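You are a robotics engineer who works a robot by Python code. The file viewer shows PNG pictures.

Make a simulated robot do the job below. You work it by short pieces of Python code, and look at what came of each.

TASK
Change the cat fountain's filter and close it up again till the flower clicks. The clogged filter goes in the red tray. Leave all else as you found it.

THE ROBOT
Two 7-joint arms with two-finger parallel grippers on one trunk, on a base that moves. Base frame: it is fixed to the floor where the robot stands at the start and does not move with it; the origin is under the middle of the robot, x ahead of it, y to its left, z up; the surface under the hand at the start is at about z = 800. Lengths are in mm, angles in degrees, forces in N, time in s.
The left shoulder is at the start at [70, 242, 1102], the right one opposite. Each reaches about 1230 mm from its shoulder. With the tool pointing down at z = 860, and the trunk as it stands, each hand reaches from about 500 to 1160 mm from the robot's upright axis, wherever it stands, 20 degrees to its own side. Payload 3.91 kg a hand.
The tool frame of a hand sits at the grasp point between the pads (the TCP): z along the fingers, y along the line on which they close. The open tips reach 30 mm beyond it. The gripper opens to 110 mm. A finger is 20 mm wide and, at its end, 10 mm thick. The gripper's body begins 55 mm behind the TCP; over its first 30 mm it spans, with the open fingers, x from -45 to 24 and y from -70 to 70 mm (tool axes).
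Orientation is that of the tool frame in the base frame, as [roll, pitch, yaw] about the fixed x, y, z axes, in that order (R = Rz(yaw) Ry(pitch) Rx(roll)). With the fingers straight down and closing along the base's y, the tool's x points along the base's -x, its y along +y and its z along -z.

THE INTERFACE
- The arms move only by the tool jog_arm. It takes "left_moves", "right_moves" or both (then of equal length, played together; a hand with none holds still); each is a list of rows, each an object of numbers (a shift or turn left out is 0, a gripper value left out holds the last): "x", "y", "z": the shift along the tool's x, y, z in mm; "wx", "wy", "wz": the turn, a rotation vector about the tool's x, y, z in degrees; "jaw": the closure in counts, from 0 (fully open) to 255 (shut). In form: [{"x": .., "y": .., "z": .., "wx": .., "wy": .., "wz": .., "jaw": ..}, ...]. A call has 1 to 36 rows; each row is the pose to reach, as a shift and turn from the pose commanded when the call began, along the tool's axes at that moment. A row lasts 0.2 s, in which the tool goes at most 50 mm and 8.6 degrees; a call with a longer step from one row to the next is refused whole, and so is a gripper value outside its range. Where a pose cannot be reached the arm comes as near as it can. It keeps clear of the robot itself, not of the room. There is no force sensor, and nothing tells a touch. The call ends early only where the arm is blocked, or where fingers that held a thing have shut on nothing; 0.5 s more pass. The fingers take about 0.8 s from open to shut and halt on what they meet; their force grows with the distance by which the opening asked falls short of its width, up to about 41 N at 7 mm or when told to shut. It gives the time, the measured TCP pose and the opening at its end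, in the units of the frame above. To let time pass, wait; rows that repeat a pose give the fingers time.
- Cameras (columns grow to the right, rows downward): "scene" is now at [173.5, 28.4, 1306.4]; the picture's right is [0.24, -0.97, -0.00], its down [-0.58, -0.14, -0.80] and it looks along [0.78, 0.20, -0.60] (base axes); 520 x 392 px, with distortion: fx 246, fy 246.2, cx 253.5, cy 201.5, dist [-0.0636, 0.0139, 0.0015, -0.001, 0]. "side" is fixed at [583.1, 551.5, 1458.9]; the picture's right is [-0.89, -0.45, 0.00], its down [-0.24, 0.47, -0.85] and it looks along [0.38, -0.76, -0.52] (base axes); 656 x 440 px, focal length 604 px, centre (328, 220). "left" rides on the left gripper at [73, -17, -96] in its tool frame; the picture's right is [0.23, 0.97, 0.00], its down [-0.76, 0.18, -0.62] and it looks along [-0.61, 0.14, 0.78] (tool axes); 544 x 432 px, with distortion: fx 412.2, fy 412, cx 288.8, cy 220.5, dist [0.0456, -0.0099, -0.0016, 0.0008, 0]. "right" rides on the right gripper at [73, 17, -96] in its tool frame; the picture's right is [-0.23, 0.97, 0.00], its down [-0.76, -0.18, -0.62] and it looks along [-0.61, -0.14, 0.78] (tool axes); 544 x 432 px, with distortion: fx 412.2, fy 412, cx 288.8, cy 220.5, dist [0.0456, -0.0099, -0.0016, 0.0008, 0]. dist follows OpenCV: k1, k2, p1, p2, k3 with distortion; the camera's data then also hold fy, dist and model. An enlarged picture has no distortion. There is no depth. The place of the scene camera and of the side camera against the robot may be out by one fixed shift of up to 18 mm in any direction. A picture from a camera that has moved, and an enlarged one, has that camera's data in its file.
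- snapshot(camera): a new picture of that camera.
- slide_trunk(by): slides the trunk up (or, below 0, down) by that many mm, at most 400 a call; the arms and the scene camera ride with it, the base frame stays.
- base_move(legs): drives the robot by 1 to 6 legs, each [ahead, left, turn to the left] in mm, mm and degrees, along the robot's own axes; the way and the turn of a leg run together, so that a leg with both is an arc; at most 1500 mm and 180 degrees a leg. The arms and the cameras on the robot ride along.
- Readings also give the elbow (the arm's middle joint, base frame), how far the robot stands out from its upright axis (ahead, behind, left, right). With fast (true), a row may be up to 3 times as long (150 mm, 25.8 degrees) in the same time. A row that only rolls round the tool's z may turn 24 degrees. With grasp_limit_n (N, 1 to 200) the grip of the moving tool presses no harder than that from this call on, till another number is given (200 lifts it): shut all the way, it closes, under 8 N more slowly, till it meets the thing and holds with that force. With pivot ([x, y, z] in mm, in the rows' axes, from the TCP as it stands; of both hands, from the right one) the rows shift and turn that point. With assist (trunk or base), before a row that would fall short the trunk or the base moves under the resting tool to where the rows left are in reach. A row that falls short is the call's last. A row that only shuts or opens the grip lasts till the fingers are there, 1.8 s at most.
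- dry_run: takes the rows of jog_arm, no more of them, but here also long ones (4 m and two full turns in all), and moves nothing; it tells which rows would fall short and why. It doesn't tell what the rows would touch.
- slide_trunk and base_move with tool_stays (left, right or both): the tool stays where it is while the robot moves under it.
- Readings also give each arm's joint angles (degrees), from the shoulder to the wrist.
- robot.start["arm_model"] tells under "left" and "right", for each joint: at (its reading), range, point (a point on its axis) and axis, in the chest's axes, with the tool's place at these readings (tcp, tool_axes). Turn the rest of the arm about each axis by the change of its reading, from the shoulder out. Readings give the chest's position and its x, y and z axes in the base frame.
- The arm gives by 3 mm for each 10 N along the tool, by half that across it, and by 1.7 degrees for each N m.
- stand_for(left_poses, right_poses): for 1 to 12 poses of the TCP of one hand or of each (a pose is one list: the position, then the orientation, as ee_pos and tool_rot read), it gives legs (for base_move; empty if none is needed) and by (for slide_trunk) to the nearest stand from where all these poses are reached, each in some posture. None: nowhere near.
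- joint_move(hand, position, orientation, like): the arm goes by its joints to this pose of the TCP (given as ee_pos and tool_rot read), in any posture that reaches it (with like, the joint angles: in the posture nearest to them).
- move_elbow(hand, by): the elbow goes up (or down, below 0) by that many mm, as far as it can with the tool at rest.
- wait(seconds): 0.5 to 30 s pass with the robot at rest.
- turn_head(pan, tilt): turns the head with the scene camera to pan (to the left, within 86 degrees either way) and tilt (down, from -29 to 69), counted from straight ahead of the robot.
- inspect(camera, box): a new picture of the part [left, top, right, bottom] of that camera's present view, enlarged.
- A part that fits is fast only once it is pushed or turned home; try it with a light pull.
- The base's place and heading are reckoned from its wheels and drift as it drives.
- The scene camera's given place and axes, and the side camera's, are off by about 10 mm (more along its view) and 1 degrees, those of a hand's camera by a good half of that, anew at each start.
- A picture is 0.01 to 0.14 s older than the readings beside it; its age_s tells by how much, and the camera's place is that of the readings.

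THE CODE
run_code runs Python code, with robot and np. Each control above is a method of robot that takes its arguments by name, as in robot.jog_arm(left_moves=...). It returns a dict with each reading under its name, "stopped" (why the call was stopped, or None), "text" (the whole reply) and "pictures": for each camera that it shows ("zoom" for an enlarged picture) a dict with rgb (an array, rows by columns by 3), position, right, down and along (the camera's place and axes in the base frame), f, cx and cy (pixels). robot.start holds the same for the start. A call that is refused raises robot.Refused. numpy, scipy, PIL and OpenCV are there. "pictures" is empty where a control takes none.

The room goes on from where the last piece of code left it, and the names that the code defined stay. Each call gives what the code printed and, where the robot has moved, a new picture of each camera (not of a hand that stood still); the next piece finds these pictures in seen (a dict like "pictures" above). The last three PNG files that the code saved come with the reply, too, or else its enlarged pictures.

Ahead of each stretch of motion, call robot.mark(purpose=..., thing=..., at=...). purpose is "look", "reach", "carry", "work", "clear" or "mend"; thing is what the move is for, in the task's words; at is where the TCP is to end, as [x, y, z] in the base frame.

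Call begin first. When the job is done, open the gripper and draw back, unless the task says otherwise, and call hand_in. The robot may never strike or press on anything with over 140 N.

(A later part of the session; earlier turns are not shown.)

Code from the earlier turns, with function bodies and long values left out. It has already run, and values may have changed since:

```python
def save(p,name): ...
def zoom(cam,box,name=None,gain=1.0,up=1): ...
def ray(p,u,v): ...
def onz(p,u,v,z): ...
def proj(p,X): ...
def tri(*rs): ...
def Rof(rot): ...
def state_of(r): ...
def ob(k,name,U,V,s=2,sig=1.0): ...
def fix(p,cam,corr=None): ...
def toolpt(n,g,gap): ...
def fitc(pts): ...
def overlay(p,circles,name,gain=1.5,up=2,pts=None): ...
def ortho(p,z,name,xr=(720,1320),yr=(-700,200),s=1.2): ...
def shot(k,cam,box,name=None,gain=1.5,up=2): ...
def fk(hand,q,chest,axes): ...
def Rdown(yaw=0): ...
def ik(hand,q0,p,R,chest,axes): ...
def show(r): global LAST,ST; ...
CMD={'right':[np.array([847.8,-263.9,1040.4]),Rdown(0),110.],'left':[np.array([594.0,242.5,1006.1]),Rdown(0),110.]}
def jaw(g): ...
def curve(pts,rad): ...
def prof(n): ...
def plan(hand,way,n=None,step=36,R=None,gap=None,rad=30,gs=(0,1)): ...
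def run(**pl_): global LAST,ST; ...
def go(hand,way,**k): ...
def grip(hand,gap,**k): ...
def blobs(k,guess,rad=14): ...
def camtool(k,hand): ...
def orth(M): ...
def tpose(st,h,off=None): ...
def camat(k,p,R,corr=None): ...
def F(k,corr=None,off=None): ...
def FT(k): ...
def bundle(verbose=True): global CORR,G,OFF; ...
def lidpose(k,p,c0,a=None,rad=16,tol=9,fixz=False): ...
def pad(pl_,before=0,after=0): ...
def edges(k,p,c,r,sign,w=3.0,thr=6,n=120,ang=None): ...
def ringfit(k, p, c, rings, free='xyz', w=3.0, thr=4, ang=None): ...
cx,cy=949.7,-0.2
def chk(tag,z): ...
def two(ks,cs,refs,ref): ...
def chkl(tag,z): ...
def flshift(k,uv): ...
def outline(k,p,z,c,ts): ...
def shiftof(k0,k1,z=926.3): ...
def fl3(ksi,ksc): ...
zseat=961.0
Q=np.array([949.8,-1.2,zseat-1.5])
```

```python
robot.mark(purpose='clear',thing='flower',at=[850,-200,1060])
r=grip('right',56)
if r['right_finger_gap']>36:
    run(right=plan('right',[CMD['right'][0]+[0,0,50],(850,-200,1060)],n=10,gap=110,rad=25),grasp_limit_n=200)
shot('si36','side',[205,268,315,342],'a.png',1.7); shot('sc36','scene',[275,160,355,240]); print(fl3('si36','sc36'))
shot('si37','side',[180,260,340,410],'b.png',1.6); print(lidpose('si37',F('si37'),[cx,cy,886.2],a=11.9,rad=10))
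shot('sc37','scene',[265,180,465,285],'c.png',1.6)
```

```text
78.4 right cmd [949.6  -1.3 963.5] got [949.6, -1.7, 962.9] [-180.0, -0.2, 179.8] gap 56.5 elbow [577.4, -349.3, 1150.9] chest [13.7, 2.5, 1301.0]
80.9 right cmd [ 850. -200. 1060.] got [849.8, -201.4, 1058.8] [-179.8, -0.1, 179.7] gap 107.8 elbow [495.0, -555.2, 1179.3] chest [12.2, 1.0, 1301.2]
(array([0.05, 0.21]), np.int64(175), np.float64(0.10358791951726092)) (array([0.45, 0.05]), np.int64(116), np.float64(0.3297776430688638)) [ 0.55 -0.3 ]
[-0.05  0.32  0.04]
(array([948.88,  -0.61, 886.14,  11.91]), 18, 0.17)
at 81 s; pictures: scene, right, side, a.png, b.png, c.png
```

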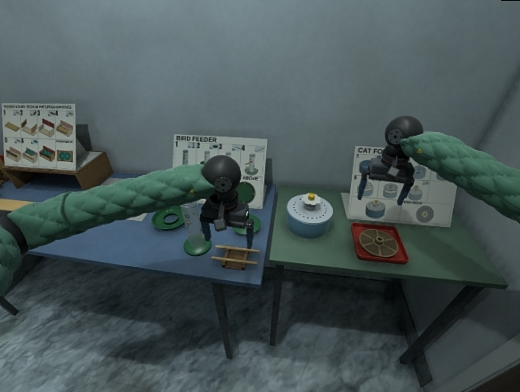

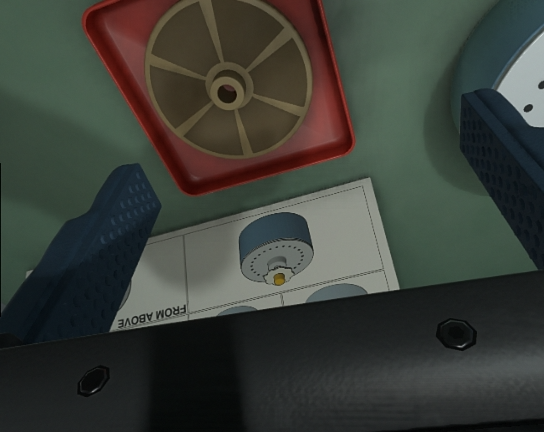

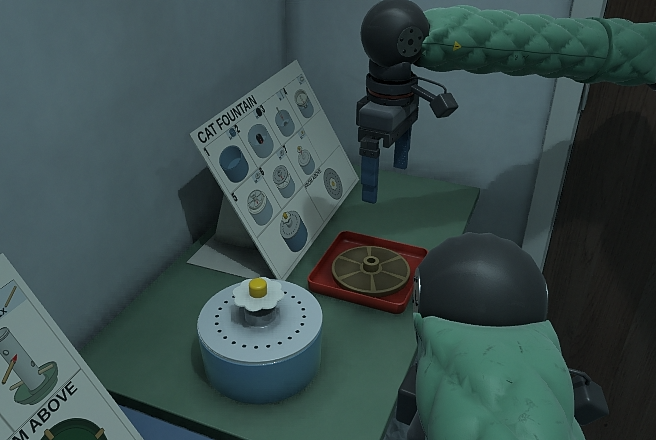

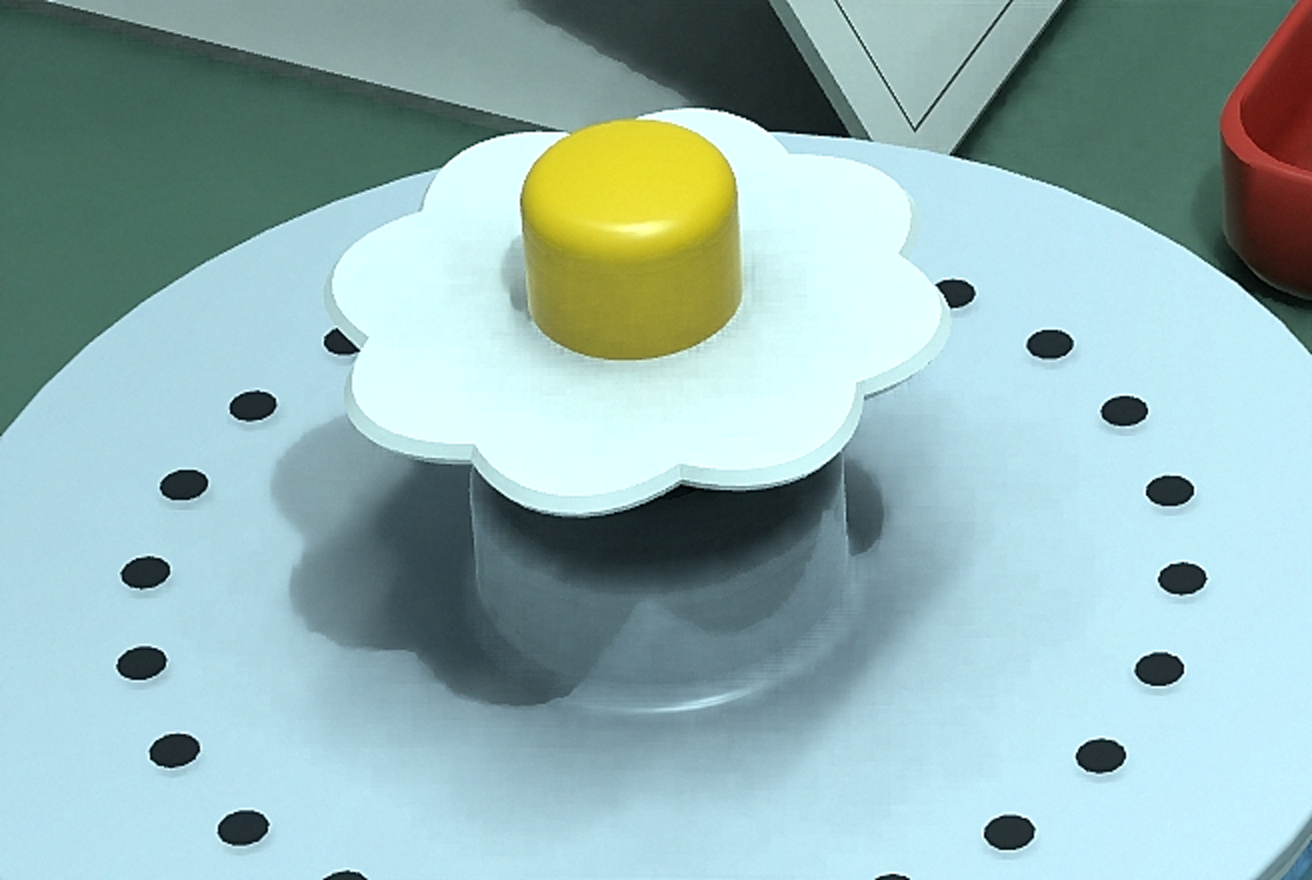

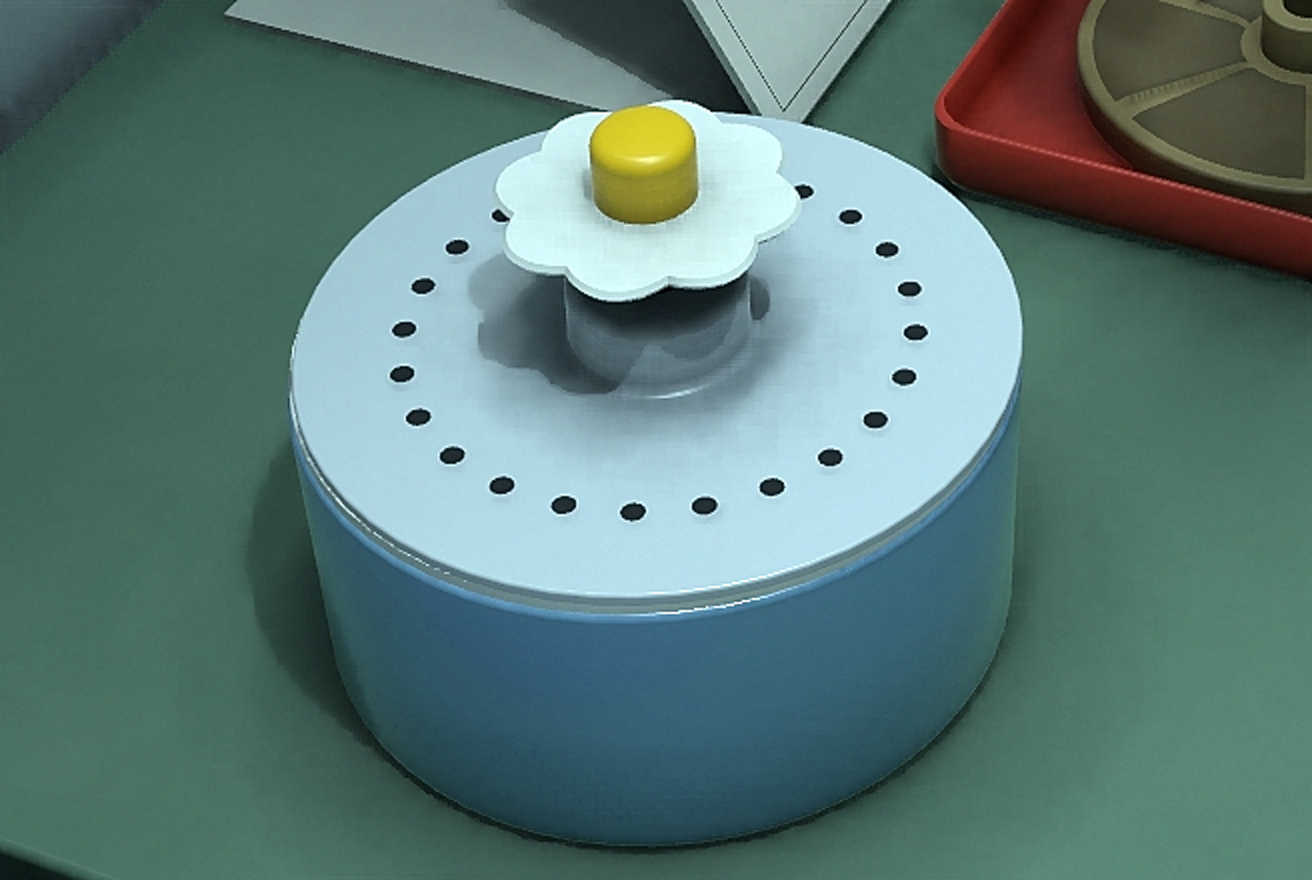

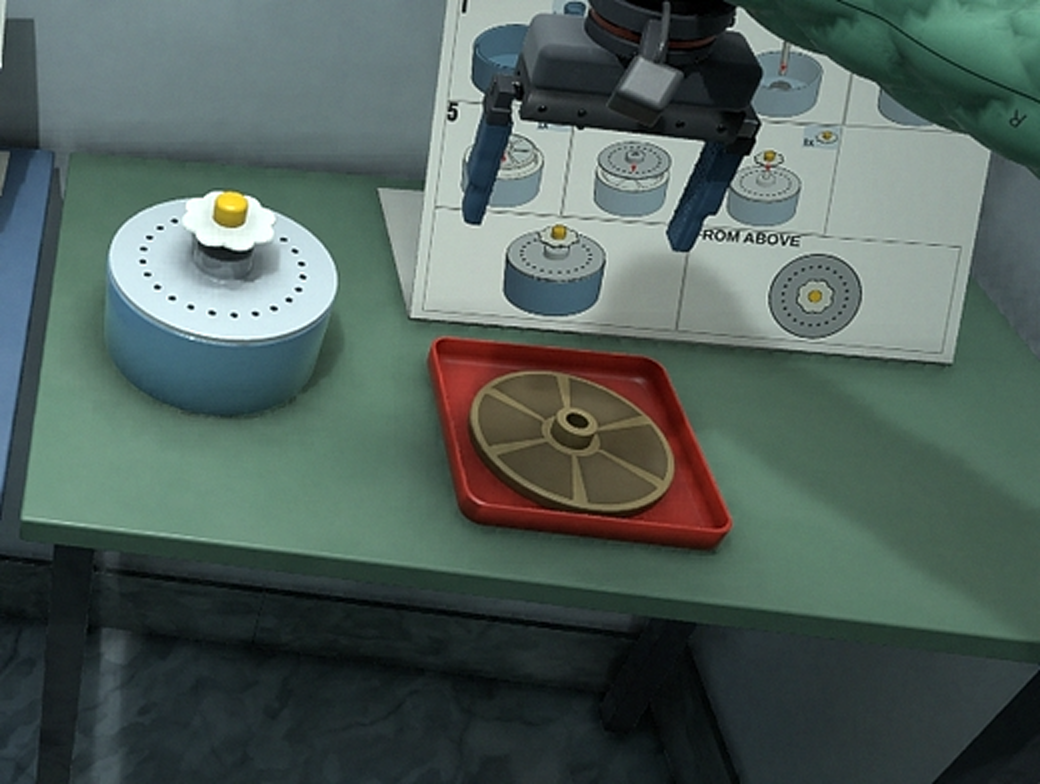

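Request:
hand_in()

```text
Handed in.
```

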